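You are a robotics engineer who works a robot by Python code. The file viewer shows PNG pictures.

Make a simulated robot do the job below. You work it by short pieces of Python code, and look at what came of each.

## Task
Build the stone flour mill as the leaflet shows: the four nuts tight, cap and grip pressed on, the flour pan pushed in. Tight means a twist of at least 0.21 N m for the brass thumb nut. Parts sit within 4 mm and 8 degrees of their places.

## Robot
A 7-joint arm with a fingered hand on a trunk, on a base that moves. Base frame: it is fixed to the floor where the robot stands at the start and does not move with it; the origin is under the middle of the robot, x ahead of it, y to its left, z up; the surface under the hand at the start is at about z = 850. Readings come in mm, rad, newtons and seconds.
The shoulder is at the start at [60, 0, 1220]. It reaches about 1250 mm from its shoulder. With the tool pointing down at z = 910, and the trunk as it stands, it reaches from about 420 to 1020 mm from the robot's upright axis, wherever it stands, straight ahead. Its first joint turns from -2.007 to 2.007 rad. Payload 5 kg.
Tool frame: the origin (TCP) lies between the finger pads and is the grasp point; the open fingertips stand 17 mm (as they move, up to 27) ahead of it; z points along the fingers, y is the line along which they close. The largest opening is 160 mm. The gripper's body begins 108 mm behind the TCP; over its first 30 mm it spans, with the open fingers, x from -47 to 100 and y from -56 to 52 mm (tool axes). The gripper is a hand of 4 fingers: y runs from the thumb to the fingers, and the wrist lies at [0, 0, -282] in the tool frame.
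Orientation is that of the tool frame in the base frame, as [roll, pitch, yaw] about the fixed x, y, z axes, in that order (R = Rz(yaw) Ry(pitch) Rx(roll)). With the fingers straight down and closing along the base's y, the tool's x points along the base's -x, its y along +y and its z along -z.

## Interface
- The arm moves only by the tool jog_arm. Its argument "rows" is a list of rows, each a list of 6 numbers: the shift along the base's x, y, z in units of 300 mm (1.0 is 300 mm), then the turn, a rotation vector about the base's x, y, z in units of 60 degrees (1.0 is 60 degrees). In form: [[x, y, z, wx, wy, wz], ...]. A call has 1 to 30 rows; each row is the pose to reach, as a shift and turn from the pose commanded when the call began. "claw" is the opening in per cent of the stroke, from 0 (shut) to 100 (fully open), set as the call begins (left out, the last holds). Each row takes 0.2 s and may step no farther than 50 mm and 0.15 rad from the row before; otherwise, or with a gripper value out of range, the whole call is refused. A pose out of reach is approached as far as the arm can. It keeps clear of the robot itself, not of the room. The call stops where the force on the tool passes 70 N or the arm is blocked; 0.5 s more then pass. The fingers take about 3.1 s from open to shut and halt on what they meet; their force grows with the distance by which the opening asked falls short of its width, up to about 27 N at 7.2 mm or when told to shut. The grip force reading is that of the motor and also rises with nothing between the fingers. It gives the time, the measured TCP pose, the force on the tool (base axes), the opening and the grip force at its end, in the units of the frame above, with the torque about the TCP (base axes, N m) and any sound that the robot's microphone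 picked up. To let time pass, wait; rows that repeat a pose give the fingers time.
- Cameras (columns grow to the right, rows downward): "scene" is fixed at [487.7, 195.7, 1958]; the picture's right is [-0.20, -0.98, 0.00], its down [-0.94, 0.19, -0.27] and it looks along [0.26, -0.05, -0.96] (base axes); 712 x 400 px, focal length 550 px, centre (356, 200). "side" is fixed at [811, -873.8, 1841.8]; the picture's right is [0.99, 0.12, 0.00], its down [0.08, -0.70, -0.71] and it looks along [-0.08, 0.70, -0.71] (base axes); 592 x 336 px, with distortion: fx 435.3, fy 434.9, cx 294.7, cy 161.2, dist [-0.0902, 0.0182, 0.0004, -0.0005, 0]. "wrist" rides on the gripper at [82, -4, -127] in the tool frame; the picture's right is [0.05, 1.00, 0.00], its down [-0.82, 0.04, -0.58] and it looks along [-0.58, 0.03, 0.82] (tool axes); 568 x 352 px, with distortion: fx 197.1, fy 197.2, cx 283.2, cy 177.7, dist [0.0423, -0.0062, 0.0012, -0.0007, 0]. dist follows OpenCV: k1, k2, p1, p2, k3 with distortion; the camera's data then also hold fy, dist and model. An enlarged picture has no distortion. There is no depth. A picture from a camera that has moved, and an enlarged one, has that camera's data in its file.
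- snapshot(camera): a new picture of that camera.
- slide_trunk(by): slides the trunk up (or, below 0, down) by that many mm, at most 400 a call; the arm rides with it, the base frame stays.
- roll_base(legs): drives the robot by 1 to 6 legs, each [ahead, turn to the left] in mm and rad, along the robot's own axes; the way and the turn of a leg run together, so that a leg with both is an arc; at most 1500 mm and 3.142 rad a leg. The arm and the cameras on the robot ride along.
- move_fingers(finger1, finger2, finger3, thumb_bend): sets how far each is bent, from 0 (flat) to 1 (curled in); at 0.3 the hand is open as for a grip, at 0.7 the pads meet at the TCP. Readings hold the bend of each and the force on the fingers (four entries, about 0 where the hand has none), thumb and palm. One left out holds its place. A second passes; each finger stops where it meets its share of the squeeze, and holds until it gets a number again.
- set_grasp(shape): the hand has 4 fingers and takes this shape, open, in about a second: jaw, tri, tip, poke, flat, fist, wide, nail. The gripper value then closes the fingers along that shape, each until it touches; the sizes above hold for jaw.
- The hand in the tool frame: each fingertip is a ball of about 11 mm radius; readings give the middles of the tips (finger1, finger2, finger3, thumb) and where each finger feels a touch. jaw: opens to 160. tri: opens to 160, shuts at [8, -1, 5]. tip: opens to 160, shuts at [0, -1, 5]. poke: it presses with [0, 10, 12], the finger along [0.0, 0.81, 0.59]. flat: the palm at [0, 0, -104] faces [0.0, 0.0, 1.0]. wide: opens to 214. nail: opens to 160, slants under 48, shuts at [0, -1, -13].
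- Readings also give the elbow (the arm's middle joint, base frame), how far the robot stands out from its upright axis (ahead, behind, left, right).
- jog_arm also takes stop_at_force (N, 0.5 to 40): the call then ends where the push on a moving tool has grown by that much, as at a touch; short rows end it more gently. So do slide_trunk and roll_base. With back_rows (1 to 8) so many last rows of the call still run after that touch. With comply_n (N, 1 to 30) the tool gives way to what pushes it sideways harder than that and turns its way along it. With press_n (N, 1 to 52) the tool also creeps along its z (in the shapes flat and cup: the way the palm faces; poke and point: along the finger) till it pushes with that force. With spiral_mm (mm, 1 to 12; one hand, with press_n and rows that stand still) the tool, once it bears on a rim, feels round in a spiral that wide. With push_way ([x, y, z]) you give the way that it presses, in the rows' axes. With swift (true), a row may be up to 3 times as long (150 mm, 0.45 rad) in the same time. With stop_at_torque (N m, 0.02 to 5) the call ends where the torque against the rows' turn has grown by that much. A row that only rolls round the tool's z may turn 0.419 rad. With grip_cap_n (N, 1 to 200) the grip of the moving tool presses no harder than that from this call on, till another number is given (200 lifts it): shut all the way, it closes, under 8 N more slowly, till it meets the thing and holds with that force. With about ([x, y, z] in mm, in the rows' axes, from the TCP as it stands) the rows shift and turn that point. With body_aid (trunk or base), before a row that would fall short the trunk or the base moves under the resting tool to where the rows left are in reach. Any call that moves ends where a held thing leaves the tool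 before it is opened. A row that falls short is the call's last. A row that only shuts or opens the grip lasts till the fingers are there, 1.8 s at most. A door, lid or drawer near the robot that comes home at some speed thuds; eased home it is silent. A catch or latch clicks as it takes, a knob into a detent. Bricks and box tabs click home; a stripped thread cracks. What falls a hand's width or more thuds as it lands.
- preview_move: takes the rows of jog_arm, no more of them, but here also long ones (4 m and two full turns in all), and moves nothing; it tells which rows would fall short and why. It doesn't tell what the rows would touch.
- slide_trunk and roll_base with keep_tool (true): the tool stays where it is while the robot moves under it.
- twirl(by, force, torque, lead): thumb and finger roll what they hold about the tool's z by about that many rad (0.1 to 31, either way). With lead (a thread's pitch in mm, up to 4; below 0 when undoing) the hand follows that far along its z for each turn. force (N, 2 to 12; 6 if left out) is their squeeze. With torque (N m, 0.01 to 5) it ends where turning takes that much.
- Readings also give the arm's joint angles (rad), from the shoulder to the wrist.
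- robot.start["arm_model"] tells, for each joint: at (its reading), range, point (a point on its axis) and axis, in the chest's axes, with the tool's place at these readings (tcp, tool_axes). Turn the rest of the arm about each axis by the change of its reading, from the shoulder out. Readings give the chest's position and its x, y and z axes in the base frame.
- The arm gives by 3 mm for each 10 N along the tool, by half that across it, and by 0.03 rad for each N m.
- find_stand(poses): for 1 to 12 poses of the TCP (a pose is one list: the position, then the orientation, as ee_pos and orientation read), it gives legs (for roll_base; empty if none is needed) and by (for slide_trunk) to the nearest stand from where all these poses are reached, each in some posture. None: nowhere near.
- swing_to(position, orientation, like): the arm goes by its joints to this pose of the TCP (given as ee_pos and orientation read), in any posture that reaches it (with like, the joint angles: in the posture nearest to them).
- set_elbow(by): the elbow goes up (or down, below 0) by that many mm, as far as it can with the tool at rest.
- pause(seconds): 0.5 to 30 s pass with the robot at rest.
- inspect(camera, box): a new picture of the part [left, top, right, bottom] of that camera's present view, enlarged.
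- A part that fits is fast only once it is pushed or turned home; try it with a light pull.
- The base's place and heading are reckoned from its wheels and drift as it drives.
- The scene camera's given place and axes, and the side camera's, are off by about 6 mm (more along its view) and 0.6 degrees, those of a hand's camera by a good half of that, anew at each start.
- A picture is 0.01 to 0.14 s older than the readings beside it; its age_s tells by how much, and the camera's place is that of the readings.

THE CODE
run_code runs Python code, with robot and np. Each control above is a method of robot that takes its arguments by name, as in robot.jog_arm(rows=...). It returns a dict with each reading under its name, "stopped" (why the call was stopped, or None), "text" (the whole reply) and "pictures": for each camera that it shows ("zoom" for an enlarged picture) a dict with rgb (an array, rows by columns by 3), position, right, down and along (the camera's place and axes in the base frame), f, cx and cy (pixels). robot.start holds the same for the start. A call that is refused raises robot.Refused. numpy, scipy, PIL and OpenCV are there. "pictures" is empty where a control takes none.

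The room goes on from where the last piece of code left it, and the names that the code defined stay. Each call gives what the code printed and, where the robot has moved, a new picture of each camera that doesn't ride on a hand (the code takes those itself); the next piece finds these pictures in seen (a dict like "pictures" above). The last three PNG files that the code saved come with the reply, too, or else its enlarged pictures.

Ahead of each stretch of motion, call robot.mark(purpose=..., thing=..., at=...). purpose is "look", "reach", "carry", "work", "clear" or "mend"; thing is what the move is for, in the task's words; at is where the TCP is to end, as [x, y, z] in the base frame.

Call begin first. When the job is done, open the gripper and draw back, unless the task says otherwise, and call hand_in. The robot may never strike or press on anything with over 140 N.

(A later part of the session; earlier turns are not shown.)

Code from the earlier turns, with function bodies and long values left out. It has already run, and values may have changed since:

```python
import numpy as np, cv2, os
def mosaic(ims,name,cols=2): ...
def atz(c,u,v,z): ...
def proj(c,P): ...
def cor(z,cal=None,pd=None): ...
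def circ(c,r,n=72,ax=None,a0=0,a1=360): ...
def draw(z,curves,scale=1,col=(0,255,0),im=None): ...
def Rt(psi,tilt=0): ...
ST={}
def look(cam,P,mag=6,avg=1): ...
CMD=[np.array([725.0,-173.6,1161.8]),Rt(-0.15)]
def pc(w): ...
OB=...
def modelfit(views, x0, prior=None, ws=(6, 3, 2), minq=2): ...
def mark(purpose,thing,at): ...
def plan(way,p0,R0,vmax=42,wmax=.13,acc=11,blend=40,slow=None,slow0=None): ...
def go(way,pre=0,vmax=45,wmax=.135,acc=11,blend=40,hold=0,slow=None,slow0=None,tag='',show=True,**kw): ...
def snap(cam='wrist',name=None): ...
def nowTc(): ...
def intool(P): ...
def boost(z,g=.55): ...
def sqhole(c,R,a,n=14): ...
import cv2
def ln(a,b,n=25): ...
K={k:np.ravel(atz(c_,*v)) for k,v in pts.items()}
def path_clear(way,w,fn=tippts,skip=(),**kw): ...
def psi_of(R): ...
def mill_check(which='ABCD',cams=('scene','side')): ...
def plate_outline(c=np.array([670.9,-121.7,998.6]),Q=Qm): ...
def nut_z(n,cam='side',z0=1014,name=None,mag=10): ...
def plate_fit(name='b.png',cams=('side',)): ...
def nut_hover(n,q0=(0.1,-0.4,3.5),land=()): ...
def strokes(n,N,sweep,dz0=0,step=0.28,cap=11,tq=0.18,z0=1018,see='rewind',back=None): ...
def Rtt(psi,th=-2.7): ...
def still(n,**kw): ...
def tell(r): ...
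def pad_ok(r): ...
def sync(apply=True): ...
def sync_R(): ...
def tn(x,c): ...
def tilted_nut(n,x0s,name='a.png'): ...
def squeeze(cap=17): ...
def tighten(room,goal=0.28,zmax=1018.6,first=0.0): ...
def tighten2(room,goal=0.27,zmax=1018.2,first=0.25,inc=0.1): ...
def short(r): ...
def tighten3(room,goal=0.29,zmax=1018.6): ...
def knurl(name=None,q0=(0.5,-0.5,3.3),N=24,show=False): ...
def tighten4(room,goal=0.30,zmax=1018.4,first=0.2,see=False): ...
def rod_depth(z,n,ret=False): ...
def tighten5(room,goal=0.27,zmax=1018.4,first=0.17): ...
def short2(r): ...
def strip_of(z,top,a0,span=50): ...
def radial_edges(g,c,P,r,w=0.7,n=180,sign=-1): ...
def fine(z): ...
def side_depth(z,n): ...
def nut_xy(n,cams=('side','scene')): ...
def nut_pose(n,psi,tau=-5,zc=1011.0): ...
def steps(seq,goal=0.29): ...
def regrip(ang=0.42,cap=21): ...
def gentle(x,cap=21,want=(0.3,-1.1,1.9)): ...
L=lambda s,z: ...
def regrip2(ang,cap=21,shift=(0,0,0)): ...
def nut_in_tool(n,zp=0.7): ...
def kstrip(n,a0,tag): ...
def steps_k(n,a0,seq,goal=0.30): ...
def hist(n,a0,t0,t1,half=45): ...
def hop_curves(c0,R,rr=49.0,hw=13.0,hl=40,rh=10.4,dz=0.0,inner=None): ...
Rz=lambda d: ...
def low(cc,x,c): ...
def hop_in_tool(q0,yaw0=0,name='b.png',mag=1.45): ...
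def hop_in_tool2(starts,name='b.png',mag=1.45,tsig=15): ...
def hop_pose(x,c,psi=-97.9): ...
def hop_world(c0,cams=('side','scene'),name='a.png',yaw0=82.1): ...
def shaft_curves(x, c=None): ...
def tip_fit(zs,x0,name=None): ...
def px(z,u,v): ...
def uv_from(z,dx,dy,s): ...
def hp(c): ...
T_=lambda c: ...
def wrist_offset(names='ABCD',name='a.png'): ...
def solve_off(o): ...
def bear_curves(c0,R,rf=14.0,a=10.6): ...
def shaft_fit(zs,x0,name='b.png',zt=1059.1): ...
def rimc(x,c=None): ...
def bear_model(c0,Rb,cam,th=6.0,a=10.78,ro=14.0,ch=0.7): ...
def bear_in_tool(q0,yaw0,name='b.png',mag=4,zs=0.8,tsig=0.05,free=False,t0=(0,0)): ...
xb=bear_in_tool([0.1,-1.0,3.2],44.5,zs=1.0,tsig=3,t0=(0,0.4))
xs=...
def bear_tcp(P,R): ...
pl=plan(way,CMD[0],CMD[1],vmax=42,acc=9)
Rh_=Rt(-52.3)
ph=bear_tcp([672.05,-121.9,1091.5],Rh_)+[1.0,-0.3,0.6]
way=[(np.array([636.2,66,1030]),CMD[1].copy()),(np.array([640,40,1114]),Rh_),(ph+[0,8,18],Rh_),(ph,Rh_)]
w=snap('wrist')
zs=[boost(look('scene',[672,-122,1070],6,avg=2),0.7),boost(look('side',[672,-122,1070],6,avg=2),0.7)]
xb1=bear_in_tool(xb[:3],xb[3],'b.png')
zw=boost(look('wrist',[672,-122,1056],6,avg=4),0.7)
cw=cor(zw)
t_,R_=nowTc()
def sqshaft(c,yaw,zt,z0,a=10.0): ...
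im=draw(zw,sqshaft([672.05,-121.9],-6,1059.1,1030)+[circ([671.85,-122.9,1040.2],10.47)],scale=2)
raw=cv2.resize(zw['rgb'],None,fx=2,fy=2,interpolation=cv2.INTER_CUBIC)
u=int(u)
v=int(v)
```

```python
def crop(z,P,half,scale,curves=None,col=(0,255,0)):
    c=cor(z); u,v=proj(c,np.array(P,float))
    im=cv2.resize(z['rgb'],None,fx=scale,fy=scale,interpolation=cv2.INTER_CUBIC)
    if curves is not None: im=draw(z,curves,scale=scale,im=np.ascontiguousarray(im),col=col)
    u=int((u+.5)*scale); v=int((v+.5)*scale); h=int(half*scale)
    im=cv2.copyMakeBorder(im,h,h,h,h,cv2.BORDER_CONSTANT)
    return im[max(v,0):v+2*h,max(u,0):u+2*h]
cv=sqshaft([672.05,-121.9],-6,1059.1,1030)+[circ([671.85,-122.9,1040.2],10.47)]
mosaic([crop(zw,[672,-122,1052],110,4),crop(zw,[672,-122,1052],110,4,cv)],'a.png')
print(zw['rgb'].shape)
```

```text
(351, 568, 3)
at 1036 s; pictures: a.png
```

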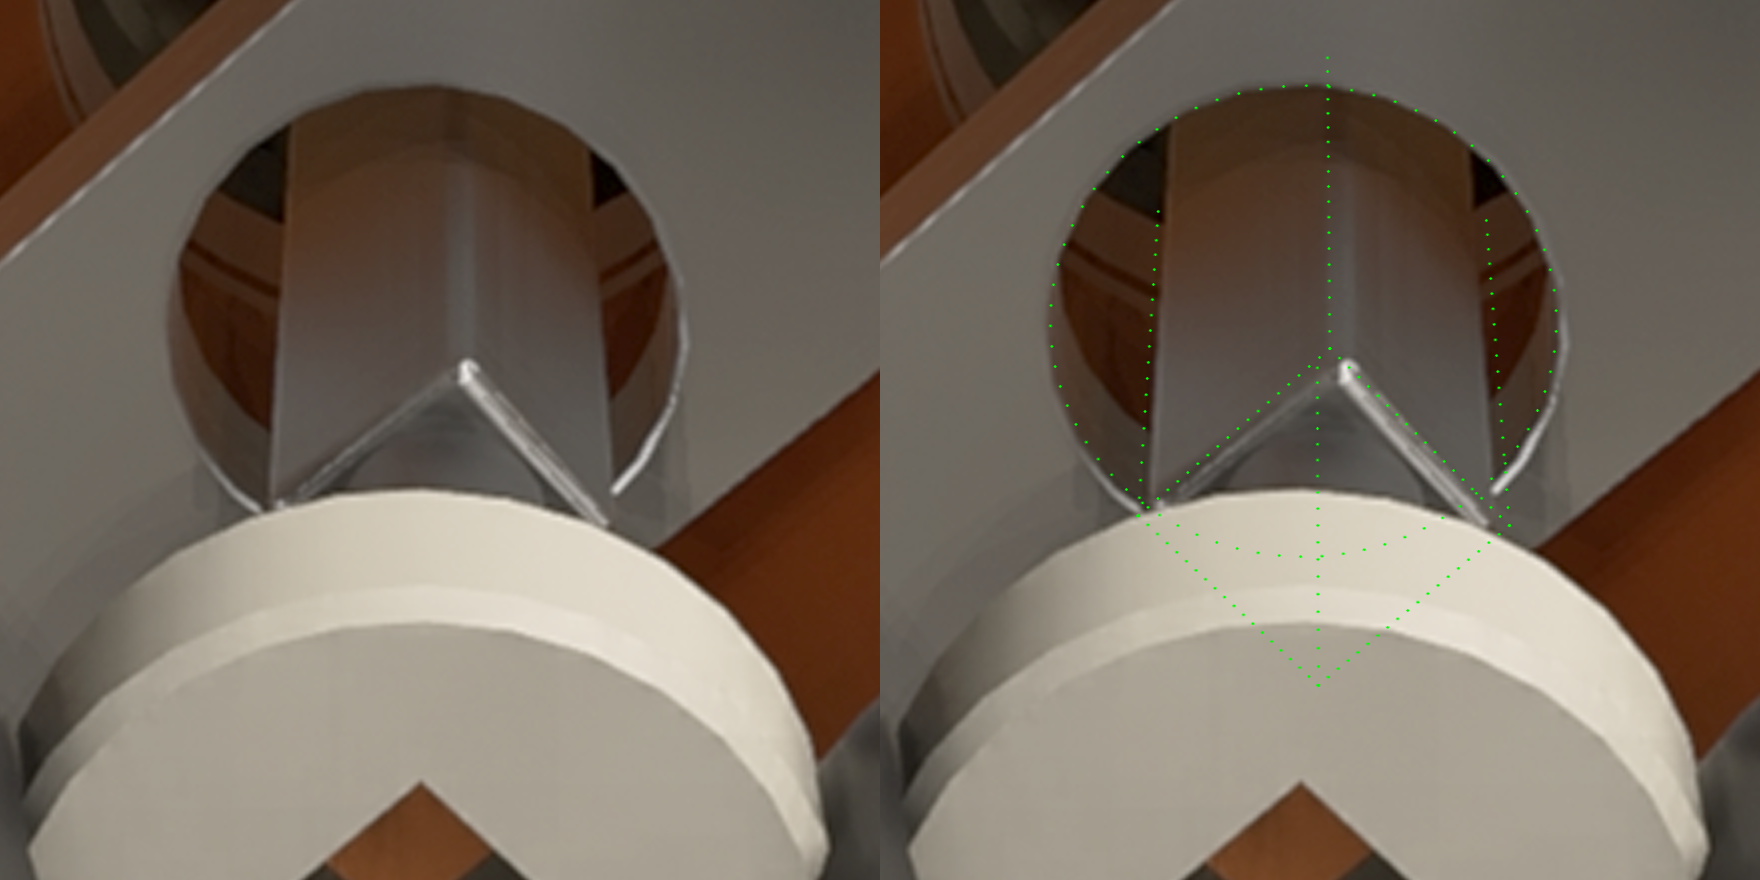

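```python
def uncrop(z,P,half,scale,pts):
    c=cor(z); u,v=proj(c,np.array(P,float)); u=int((u+.5)*scale); v=int((v+.5)*scale); h=int(half*scale)
    return [(((a+u-h)+.5)/scale-.5,((b+v-h)+.5)/scale-.5) for a,b in pts]
pts=uncrop(zw,[672,-122,1052],110,4,[(467,370),(604,520),(278,505),(272,490),(611,470)])
P=[atz(cw,u,v,1058.8) for u,v in pts[:3]]
print(np.round(P,2))
for a in (P[1]-P[0],P[2]-P[0]): print(np.degrees(np.arctan2(a[1],a[0]))%90-90, np.linalg.norm(a))
print('centre',(P[1]+P[2])/2)
def rsq(c,yaw,zt,z0,a=10.0,rr=0.8):
    R=Rz(yaw); K=np.array([[1,1],[1,-1],[-1,-1],[-1,1]])
    C=[np.array([c[0],c[1],zt])+R@np.r_[k*(a/2-rr*0.29),0] for k in K]
    return [ln(C[i],C[(i+1)%4],20) for i in range(4)]+[ln(C[i],C[i]+[0,0,z0-zt],20) for i in range(4)]
ims=[]
for yaw in (-9,-11,-13,-15):
    ims.append(crop(zw,[672,-122,1054],60,5,rsq([672.1,-122.0],yaw,1059.1,1030)))
mosaic(ims,'a.png')
```

```text
[[ 668.77 -116.75 1058.8 ]
 [ 676.79 -118.02 1058.8 ]
 [ 666.95 -125.63 1058.8 ]]
-8.969022096939995 8.116949435720185
-11.55883221903376 9.06720426995848
centre [ 671.87 -121.82 1058.8 ]
at 1036 s; pictures: a.png
```

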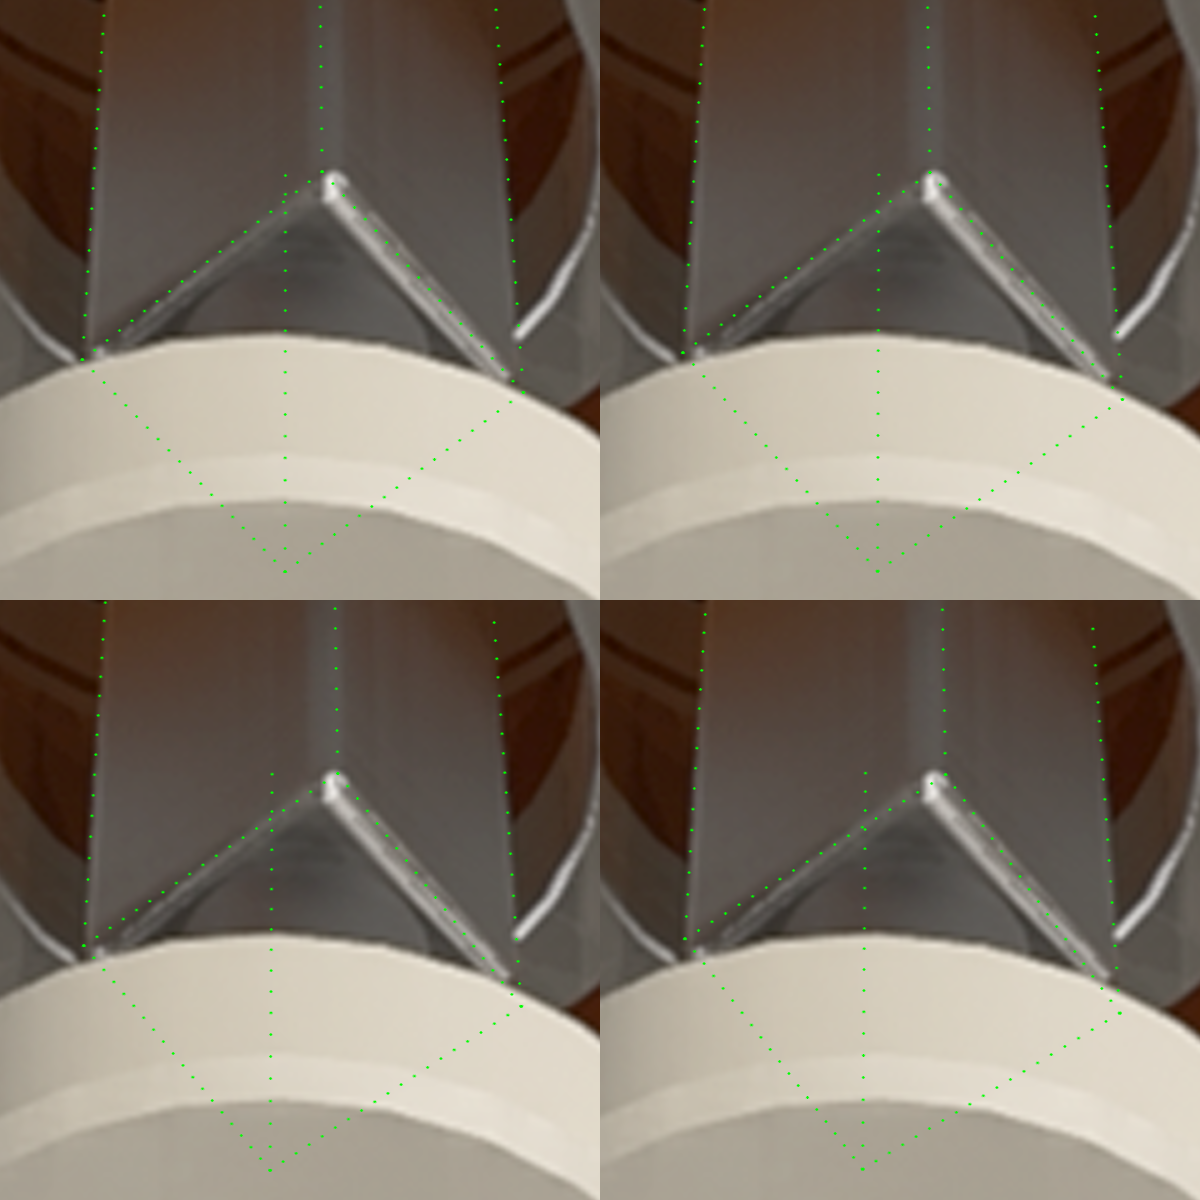

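```python
zs=[boost(look('scene',[672,-122,1080],6,avg=3),0.8),boost(look('side',[672,-122,1080],6,avg=3),0.8)]
def bcv(c,yaw): 
    c=np.array(c,float)
    return sqhole(c,Rz(yaw),10.76)+[circ(c,13.2),circ(c-[0,0,7.4],14.07),circ(c-[0,0,15.4],10.0)]
cv=bcv([671.55,-123.0,1091.54],-5.84)+rsq([672.1,-122.0],-10.5,1059.1,1040)
mosaic([crop(zs[0],[672,-122,1075],90,4),crop(zs[0],[672,-122,1075],90,4,cv),crop(zs[1],[672,-122,1075],90,4),crop(zs[1],[672,-122,1075],90,4,cv)],'a.png')
```

```text
at 1036 s; pictures: a.png
```

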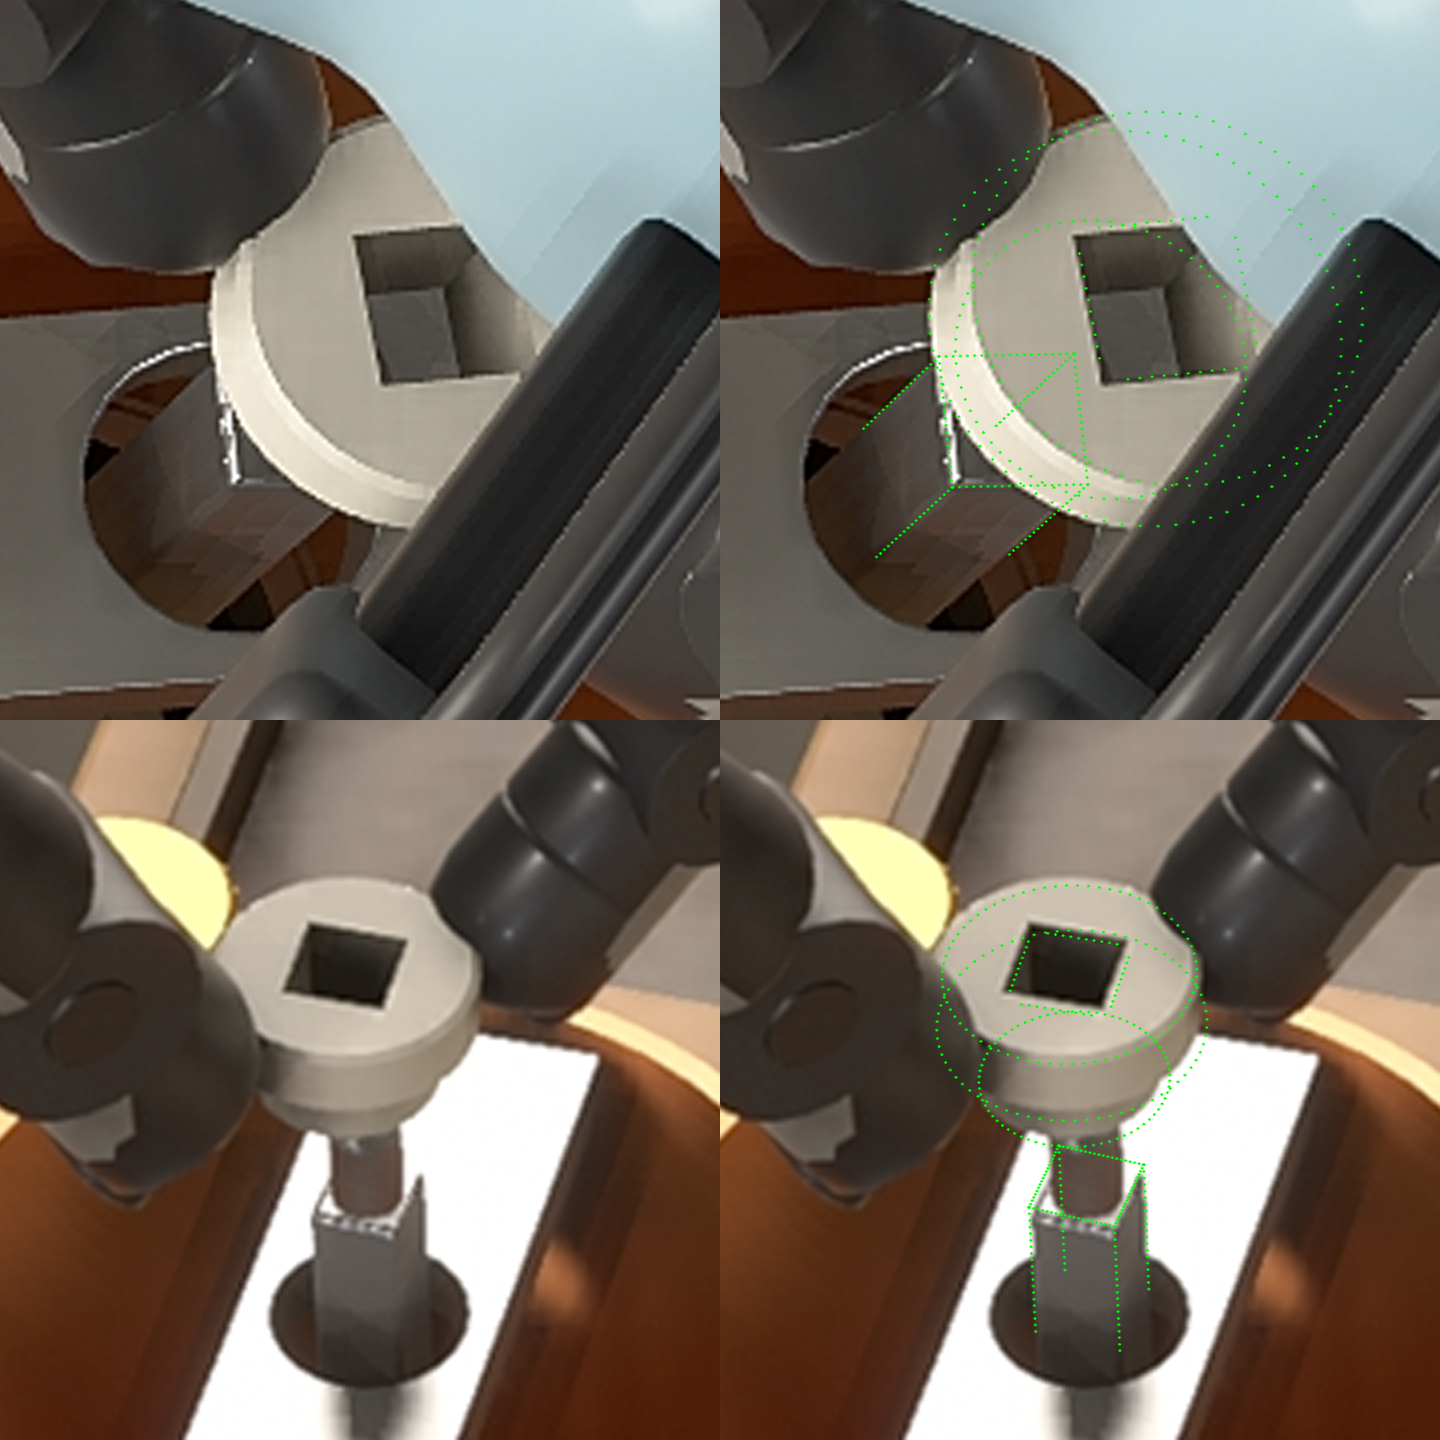

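```python
xb=np.array(xb1)
pb=np.array([671.55,-122.85,1091.6])
p0=CMD[0].copy(); R0=CMD[1].copy(); R1=Rz(-4.6)@R0
def bmove(c): return p0+(np.array(c)-pb)+(R0-R1)@xb[:3]
mark('carry','bearing',bmove([671.85,-122.9,1054.5]))
r=go([(bmove([672.1,-122.0,1088]),R1),(bmove([672.1,-122.0,1069]),R1),(bmove([671.9,-122.7,1059.5]),R1)],vmax=3.0,acc=2,blend=1,wmax=0.04,hold=2,stop_at_force=2)
tell(ST)
xb2=bear_in_tool(xb[:3],xb[3],'b.png',free=False)
zs=[boost(look('scene',[672,-122,1055],6,avg=3),0.8),boost(look('side',[672,-122,1055],6,avg=3),0.8),boost(look('wrist',[672,-122,1050],5,avg=3),0.8)]
mosaic([crop(zs[0],[672,-122,1055],110,3),crop(zs[1],[672,-122,1055],110,3),crop(zs[2],[672,-122,1050],165,2)],'a.png',cols=3)
```

```text
t1038.9 p[672.3, -121.2, 1062.0] psi -57.1 F[0.05, 0.15, -0.02] T[-0.02, -0.01, -0.04] w23.3 g9.7 ff[0.1, 9.2, 0.0, 0.1, 9.1, 0.0] err[-0.2  0.8 -0.6] [-0.13 -0.54 -0.2 ] touch: [-, [-0.7, 14.1, 6.1], -, [-0.9, -14.3, 4.4]]
1038.9 z 1062.0 g 9.7 w 23.3 F [1.0, 0.7, 0.5] [0.05, 0.15, -0.02] T [-0.02, -0.01, -0.04] | f [0.1, 20.6, 6.0] [-0.7, 14.1, 6.1] | t [0.6, -24.2, 4.2] [-0.9, -14.3, 4.4] 9.2 9.1 
bearing in tool [-0.65  0.83  2.69 43.3   0.02 -0.01] e 0.23 170 world [ 673.69 -121.96 1059.86] yaw -10.47 axis [-0.46  0.21]
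at 1039 s; pictures: scene, side, b.png, a.png
```

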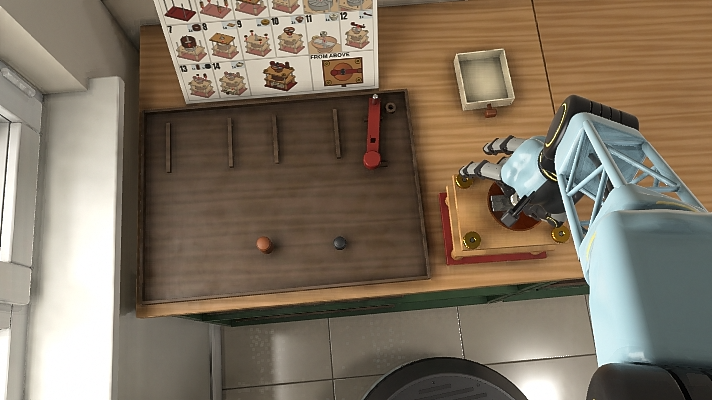

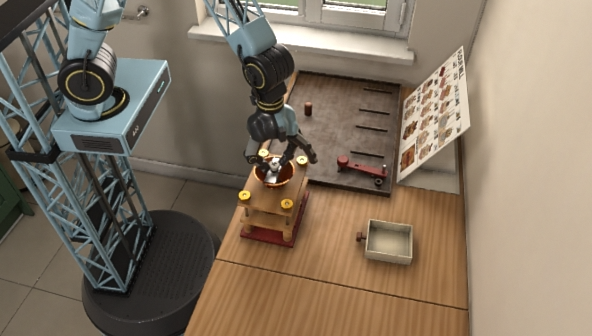

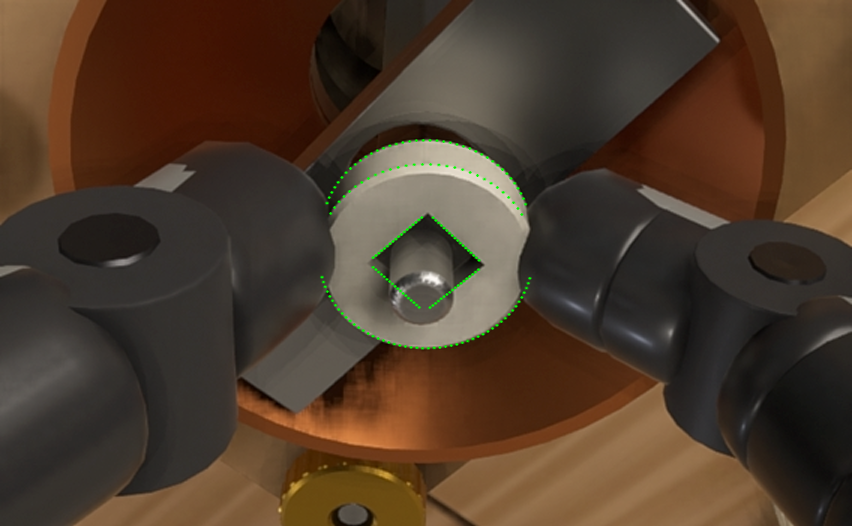

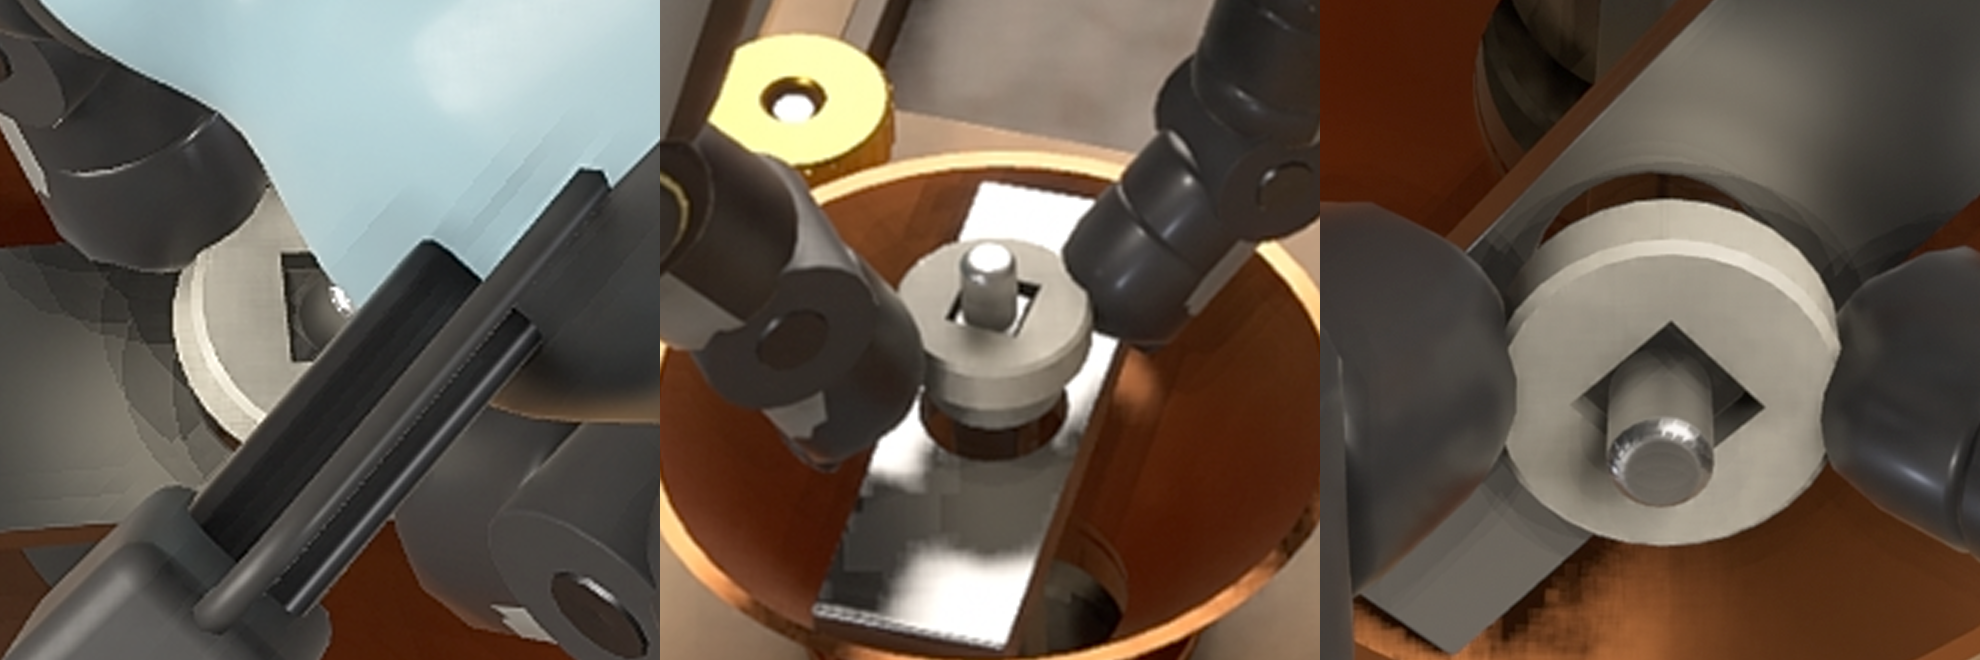

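```python
def bfit(zs,c0,yaw,zsig=0.4):
    def mk(z):
        c=cor(z)
        def f(x,c_=None):
            cc=np.array(x[:3]); 
            o=sqhole(cc,Rz(x[3]),10.76)
            v=c['position']-cc; a=np.degrees(np.arctan2(v[1],v[0]))
            o+= [circ(cc-[0,0,0.8],14.07,n=20,a0=a+150,a1=a+210)] if z['cam']=='side' else []
            o+= [circ(cc-[0,0,7.2],14.07,n=24,a0=a-35,a1=a+35)]
            return o
        return f
    return mk
hc=[671.85,-122.9,1040.2]
def hcv(c,yaw=82.25):
    R=Rz(yaw); c=np.array(c,float)
    return [circ(c,10.47),circ(c,52,n=150),circ(c,49.07,n=150)]+[ln(c+R@[-49,s*14.26,0],c+R@[49,s*14.26,0],50) for s in(-1,1)]
cv=bcv([672.6,-122.3,1059.8],-10.5)+hcv(hc)
cvw=bcv([673.69,-121.96,1059.86],-10.5)+hcv(hc)
mosaic([crop(zs[0],[672,-122,1050],130,3.4,cv),crop(zs[1],[672,-122,1050],110,4,cv),crop(zs[2],[672,-122,1045],220,2,cvw),crop(zs[2],[672,-122,1045],110,4,cvw)],'a.png',cols=2)
```

```text
at 1039 s; pictures: a.png
```

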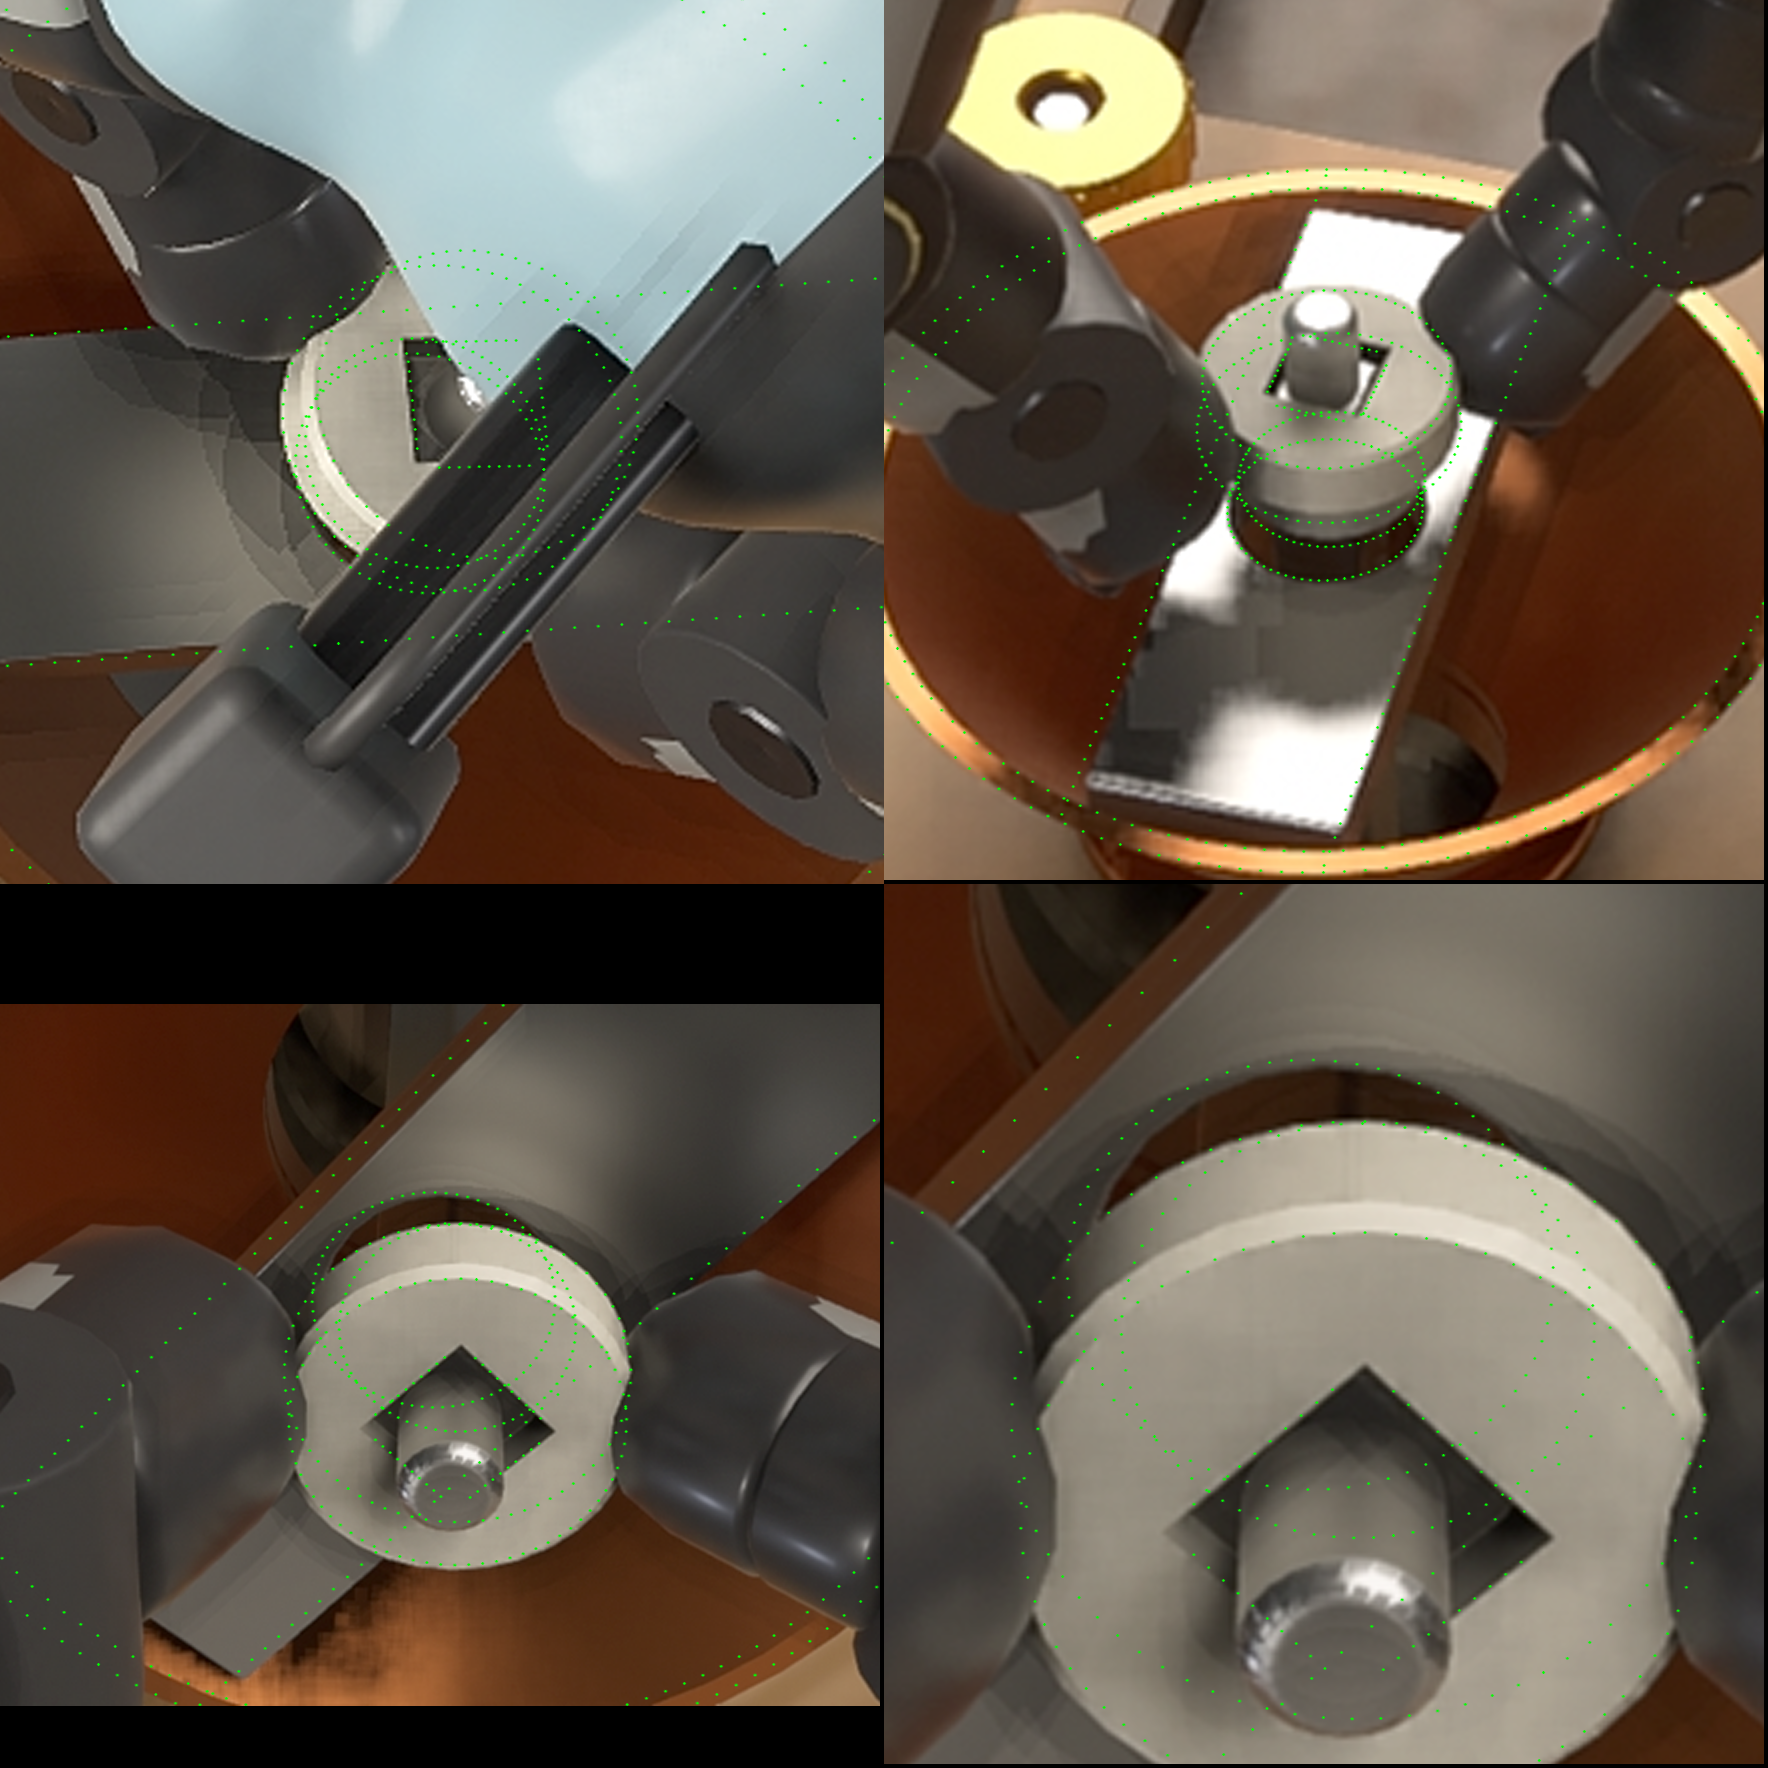

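```python
r=go([(CMD[0]+[-0.9,-0.55,-2],CMD[1].copy()),(CMD[0]+[-0.9,-0.55,-5.6],CMD[1].copy())],vmax=1.5,acc=1.5,blend=0.5,hold=2,stop_at_force=1.5)
tell(ST)
xb2=bear_in_tool(xb[:3],xb[3],None or 'b.png',free=False)
zs=[boost(look('scene',[672,-122,1055],6,avg=3),0.8),boost(look('side',[672,-122,1055],6,avg=3),0.8),boost(look('wrist',[672,-122,1050],5,avg=3),0.8)]
cv=bcv([671.85,-122.9,1054.2],-10.5)+hcv(hc)[:1]
mosaic([crop(zs[0],[672,-122,1050],110,3,cv),crop(zs[1],[672,-122,1050],82,4,cv),crop(zs[1],[672,-122,1050],82,4)],'a.png',cols=3)
```

```text
t1040.8 p[671.1, -121.2, 1057.4] psi -57.1 F[0.6, 0.4, 0.7] T[0.04, 0.0, -0.03] w23.3 g10.1 ff[0.0, 10.0, 0.1, 0.0, 9.4, 0.0] err[-0.5  1.3  0.4] [-0.13 -0.54 -0.2 ] STOP: stopped in row 6: the force on the tool changed by as much as was asked; the commanded pose now lies on the row's line, as far along as the tool got touch: [-, [-0.2, 15.3, 7.8], -, [-1.9, -13.9, 3.9]] | stopped in row 6: the force on the tool changed by as much as was asked; the commanded pose now lies on the row's line, as far along as the tool got
1040.8 z 1057.4 g 10.1 w 23.3 F [0.6, 0.4, 0.7] [0.05, 0.15, -0.02] T [0.04, 0.0, -0.03] | f [0.1, 20.6, 6.0] [-0.2, 15.3, 7.8] | t [0.6, -24.2, 4.2] [-1.9, -13.9, 3.9] 10.0 9.4 stopped in row 6: the force on the tool changed by as much as was asked; the commanded pose now lies on the row's line, as far along as the tool got
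bearing in tool [-0.66  0.8   2.68 42.67  0.01 -0.01] e 0.25 166 world [ 673.58 -123.81 1054.84] yaw -9.78 axis [-0.57  0.19]
at 1041 s; pictures: scene, side, b.png, a.png
```

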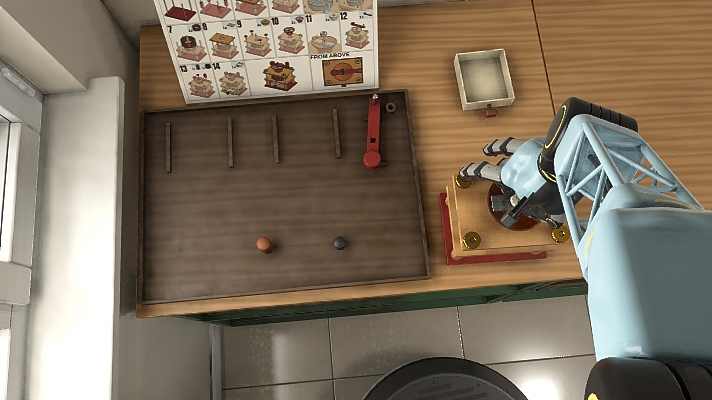

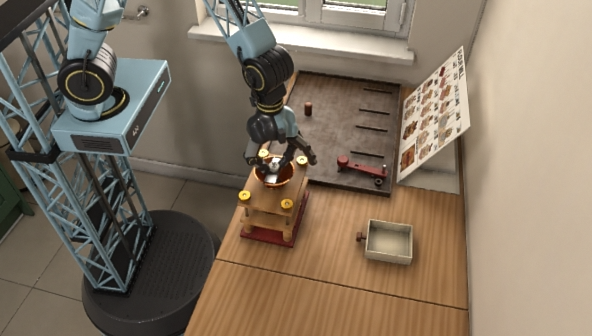

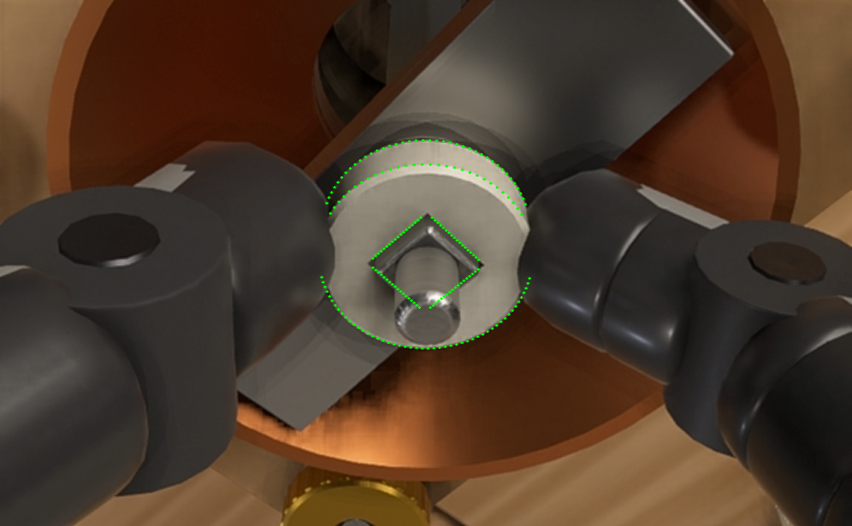

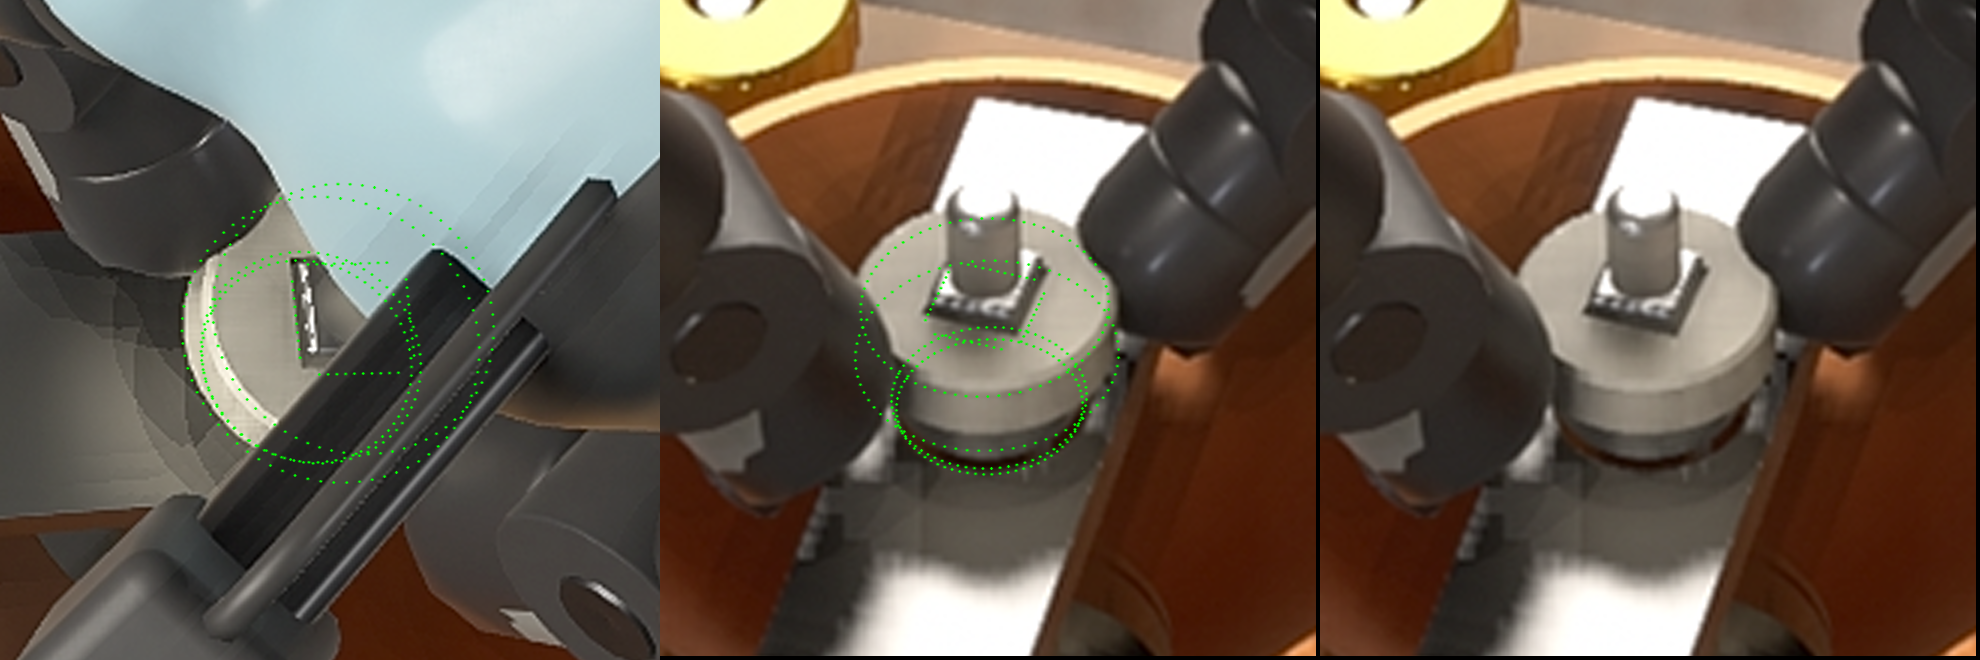

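```python
sync()
mark('clear','bearing',CMD[0]+[0,-0.3,1.2])
r=go([(CMD[0]+[-0.1,-0.3,1.2],CMD[1].copy())],vmax=1.5,acc=1.5,hold=4,claw=pc(40))
tell(ST); print([l for l in ST['text'].split('\n') if 'sound' in l.lower() or 'heard' in l.lower()])
zs=[boost(look('scene',[672,-122,1050],6,avg=3),0.8),boost(look('side',[672,-122,1050],6,avg=3),0.8),boost(look('wrist',[672,-122,1046],5,avg=3),0.8)]
cv=bcv([671.85,-122.9,1047.0],-10.5)[:6]
mosaic([crop(zs[0],[672,-122,1050],110,3,cv),crop(zs[1],[672,-122,1050],82,4,cv),crop(zs[2],[672,-122,1046],165,2)],'a.png',cols=3)
```

```text
sync: p-CMD [ 2.1  -0.81  0.6 ] rot [-0.79 -0.68  0.15]
 t1043.2 p[672.6, -122.5, 1059.0] psi -57.1 F[-0.17, 0.12, -0.16] T[0.04, -0.01, 0.02] w40.2 g0.2 ff[0.0, 0.0, 0.0, 0.0, 0.0, 0.0] err[-0.5 -0.2 -0.2] [-0.13 -0.54 -0.2 ] 
1043.2 z 1059.0 g 0.2 w 40.2 F [-0.1, -0.3, -0.3] [-0.17, 0.12, -0.16] T [0.04, -0.01, 0.02] | f [0.1, 30.0, 5.9] [-0.2, 15.3, 7.8] | t [0.6, -33.1, 3.6] [-1.9, -13.9, 3.9] 0.0 0.0 
[]
at 1043 s; pictures: scene, side, a.png
```

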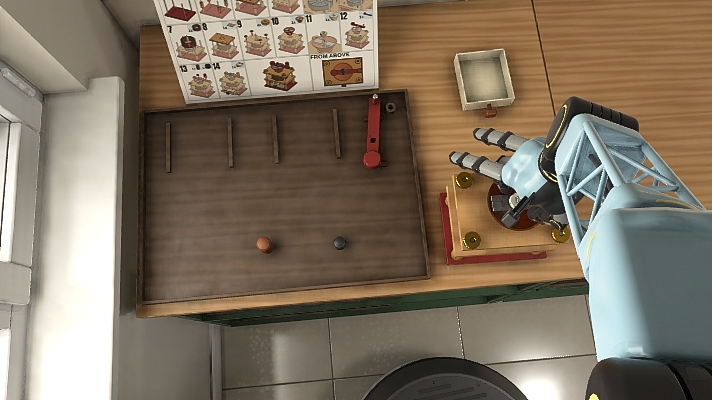

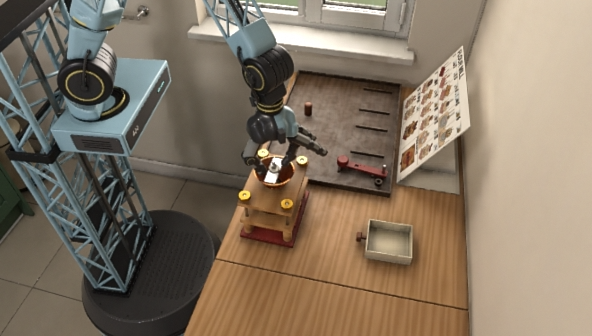

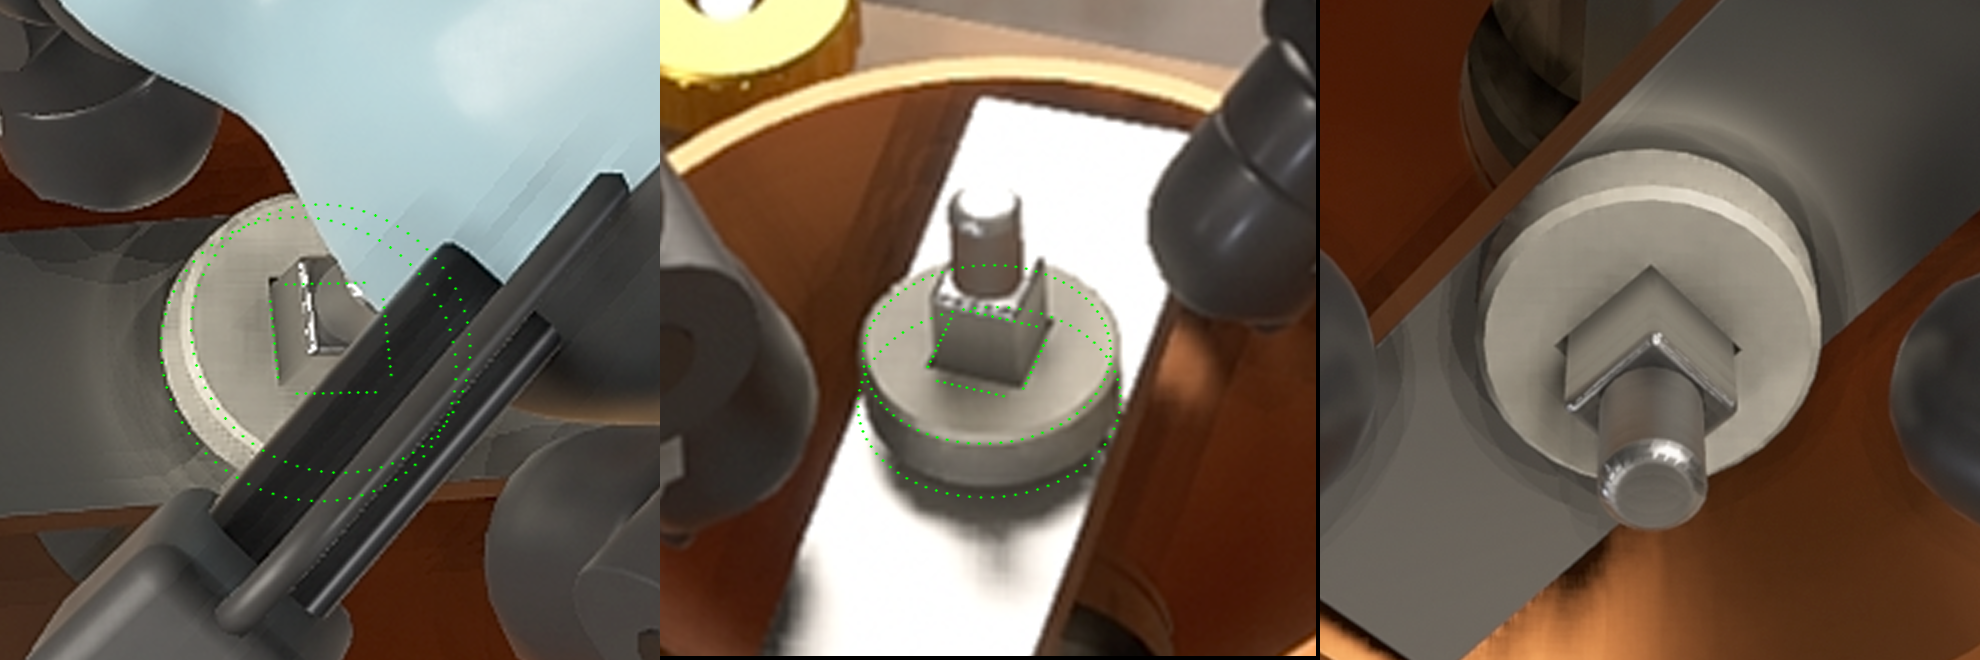

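```python
xb3=bear_in_tool(intool([672.2,-122.6,1047.3]),43,'b.png',zs=2.0)
def bmk(z):
    def f(x,c):
        cc=np.array(x[:3]); v=c['position']-cc; a=np.degrees(np.arctan2(v[1],v[0]))
        if c['cam']=='side': return [circ(cc-[0,0,0.8],14.07,n=12,a0=a+95,a1=a+135),circ(cc-[0,0,0.8],14.07,n=12,a0=a-135,a1=a-95),circ(cc-[0,0,0.8],14.07,n=24,a0=a-45,a1=a+45),circ(cc-[0,0,x[3]],14.07,n=24,a0=a-45,a1=a+45)]
        return [circ(cc,13.2,n=30,a0=30,a1=140),circ(cc-[0,0,x[3]],14.07,n=24,a0=70,a1=140)]
    return f
x,e,k=modelfit([(z,bmk(z)) for z in zs[:2]],[672.2,-122.6,1047.3,6.5],ws=(4,3,2)); print(x,e,k)
lz=[look('scene',[1050,y,900],5,avg=3) for y in (150,)]
l2=look('scene',[915,70,880],5,avg=3)
l3=look('side',[915,70,880],5,avg=3)
mosaic([cv2.resize(boost(z,0.8)['rgb'],(1000,562),interpolation=cv2.INTER_CUBIC) for z in (lz[0],l2,l3)]+[cv2.resize(draw(zs[1],bmk(zs[1])(x,cor(zs[1]))),(1000,562))],'a.png')
print(K)
```

```text
bearing in tool [ 0.11  1.25 10.86 43.55  0.   -0.  ] e 0.24 156 world [ 672.19 -122.6  1047.69] yaw -10.67 axis [-0.53  0.17]
[ 672.28 -122.64 1048.32    7.05] 0.23207743879738565 115
{'pin': array([977.2 ,  56.25, 909.  ]), 'hole': array([895.12,  77.74, 877.  ]), 'knob': array([850.84,  90.09, 891.  ]), 'stand': array([961.37,  24.61, 875.  ]), 'supA1': array([952.64,  85.64, 866.  ]), 'supA2': array([945.97,  45.75, 866.  ]), 'supB': array([843.12,  57.85, 866.  ]), 'endL': array([990.67,  64.99, 877.  ]), 'endR': array([985.28,  41.55, 877.  ]), 'bL': array([875.57,  94.41, 877.  ]), 'bR': array([870.83,  71.49, 877.  ])}
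at 1043 s; pictures: b.png, a.png
```

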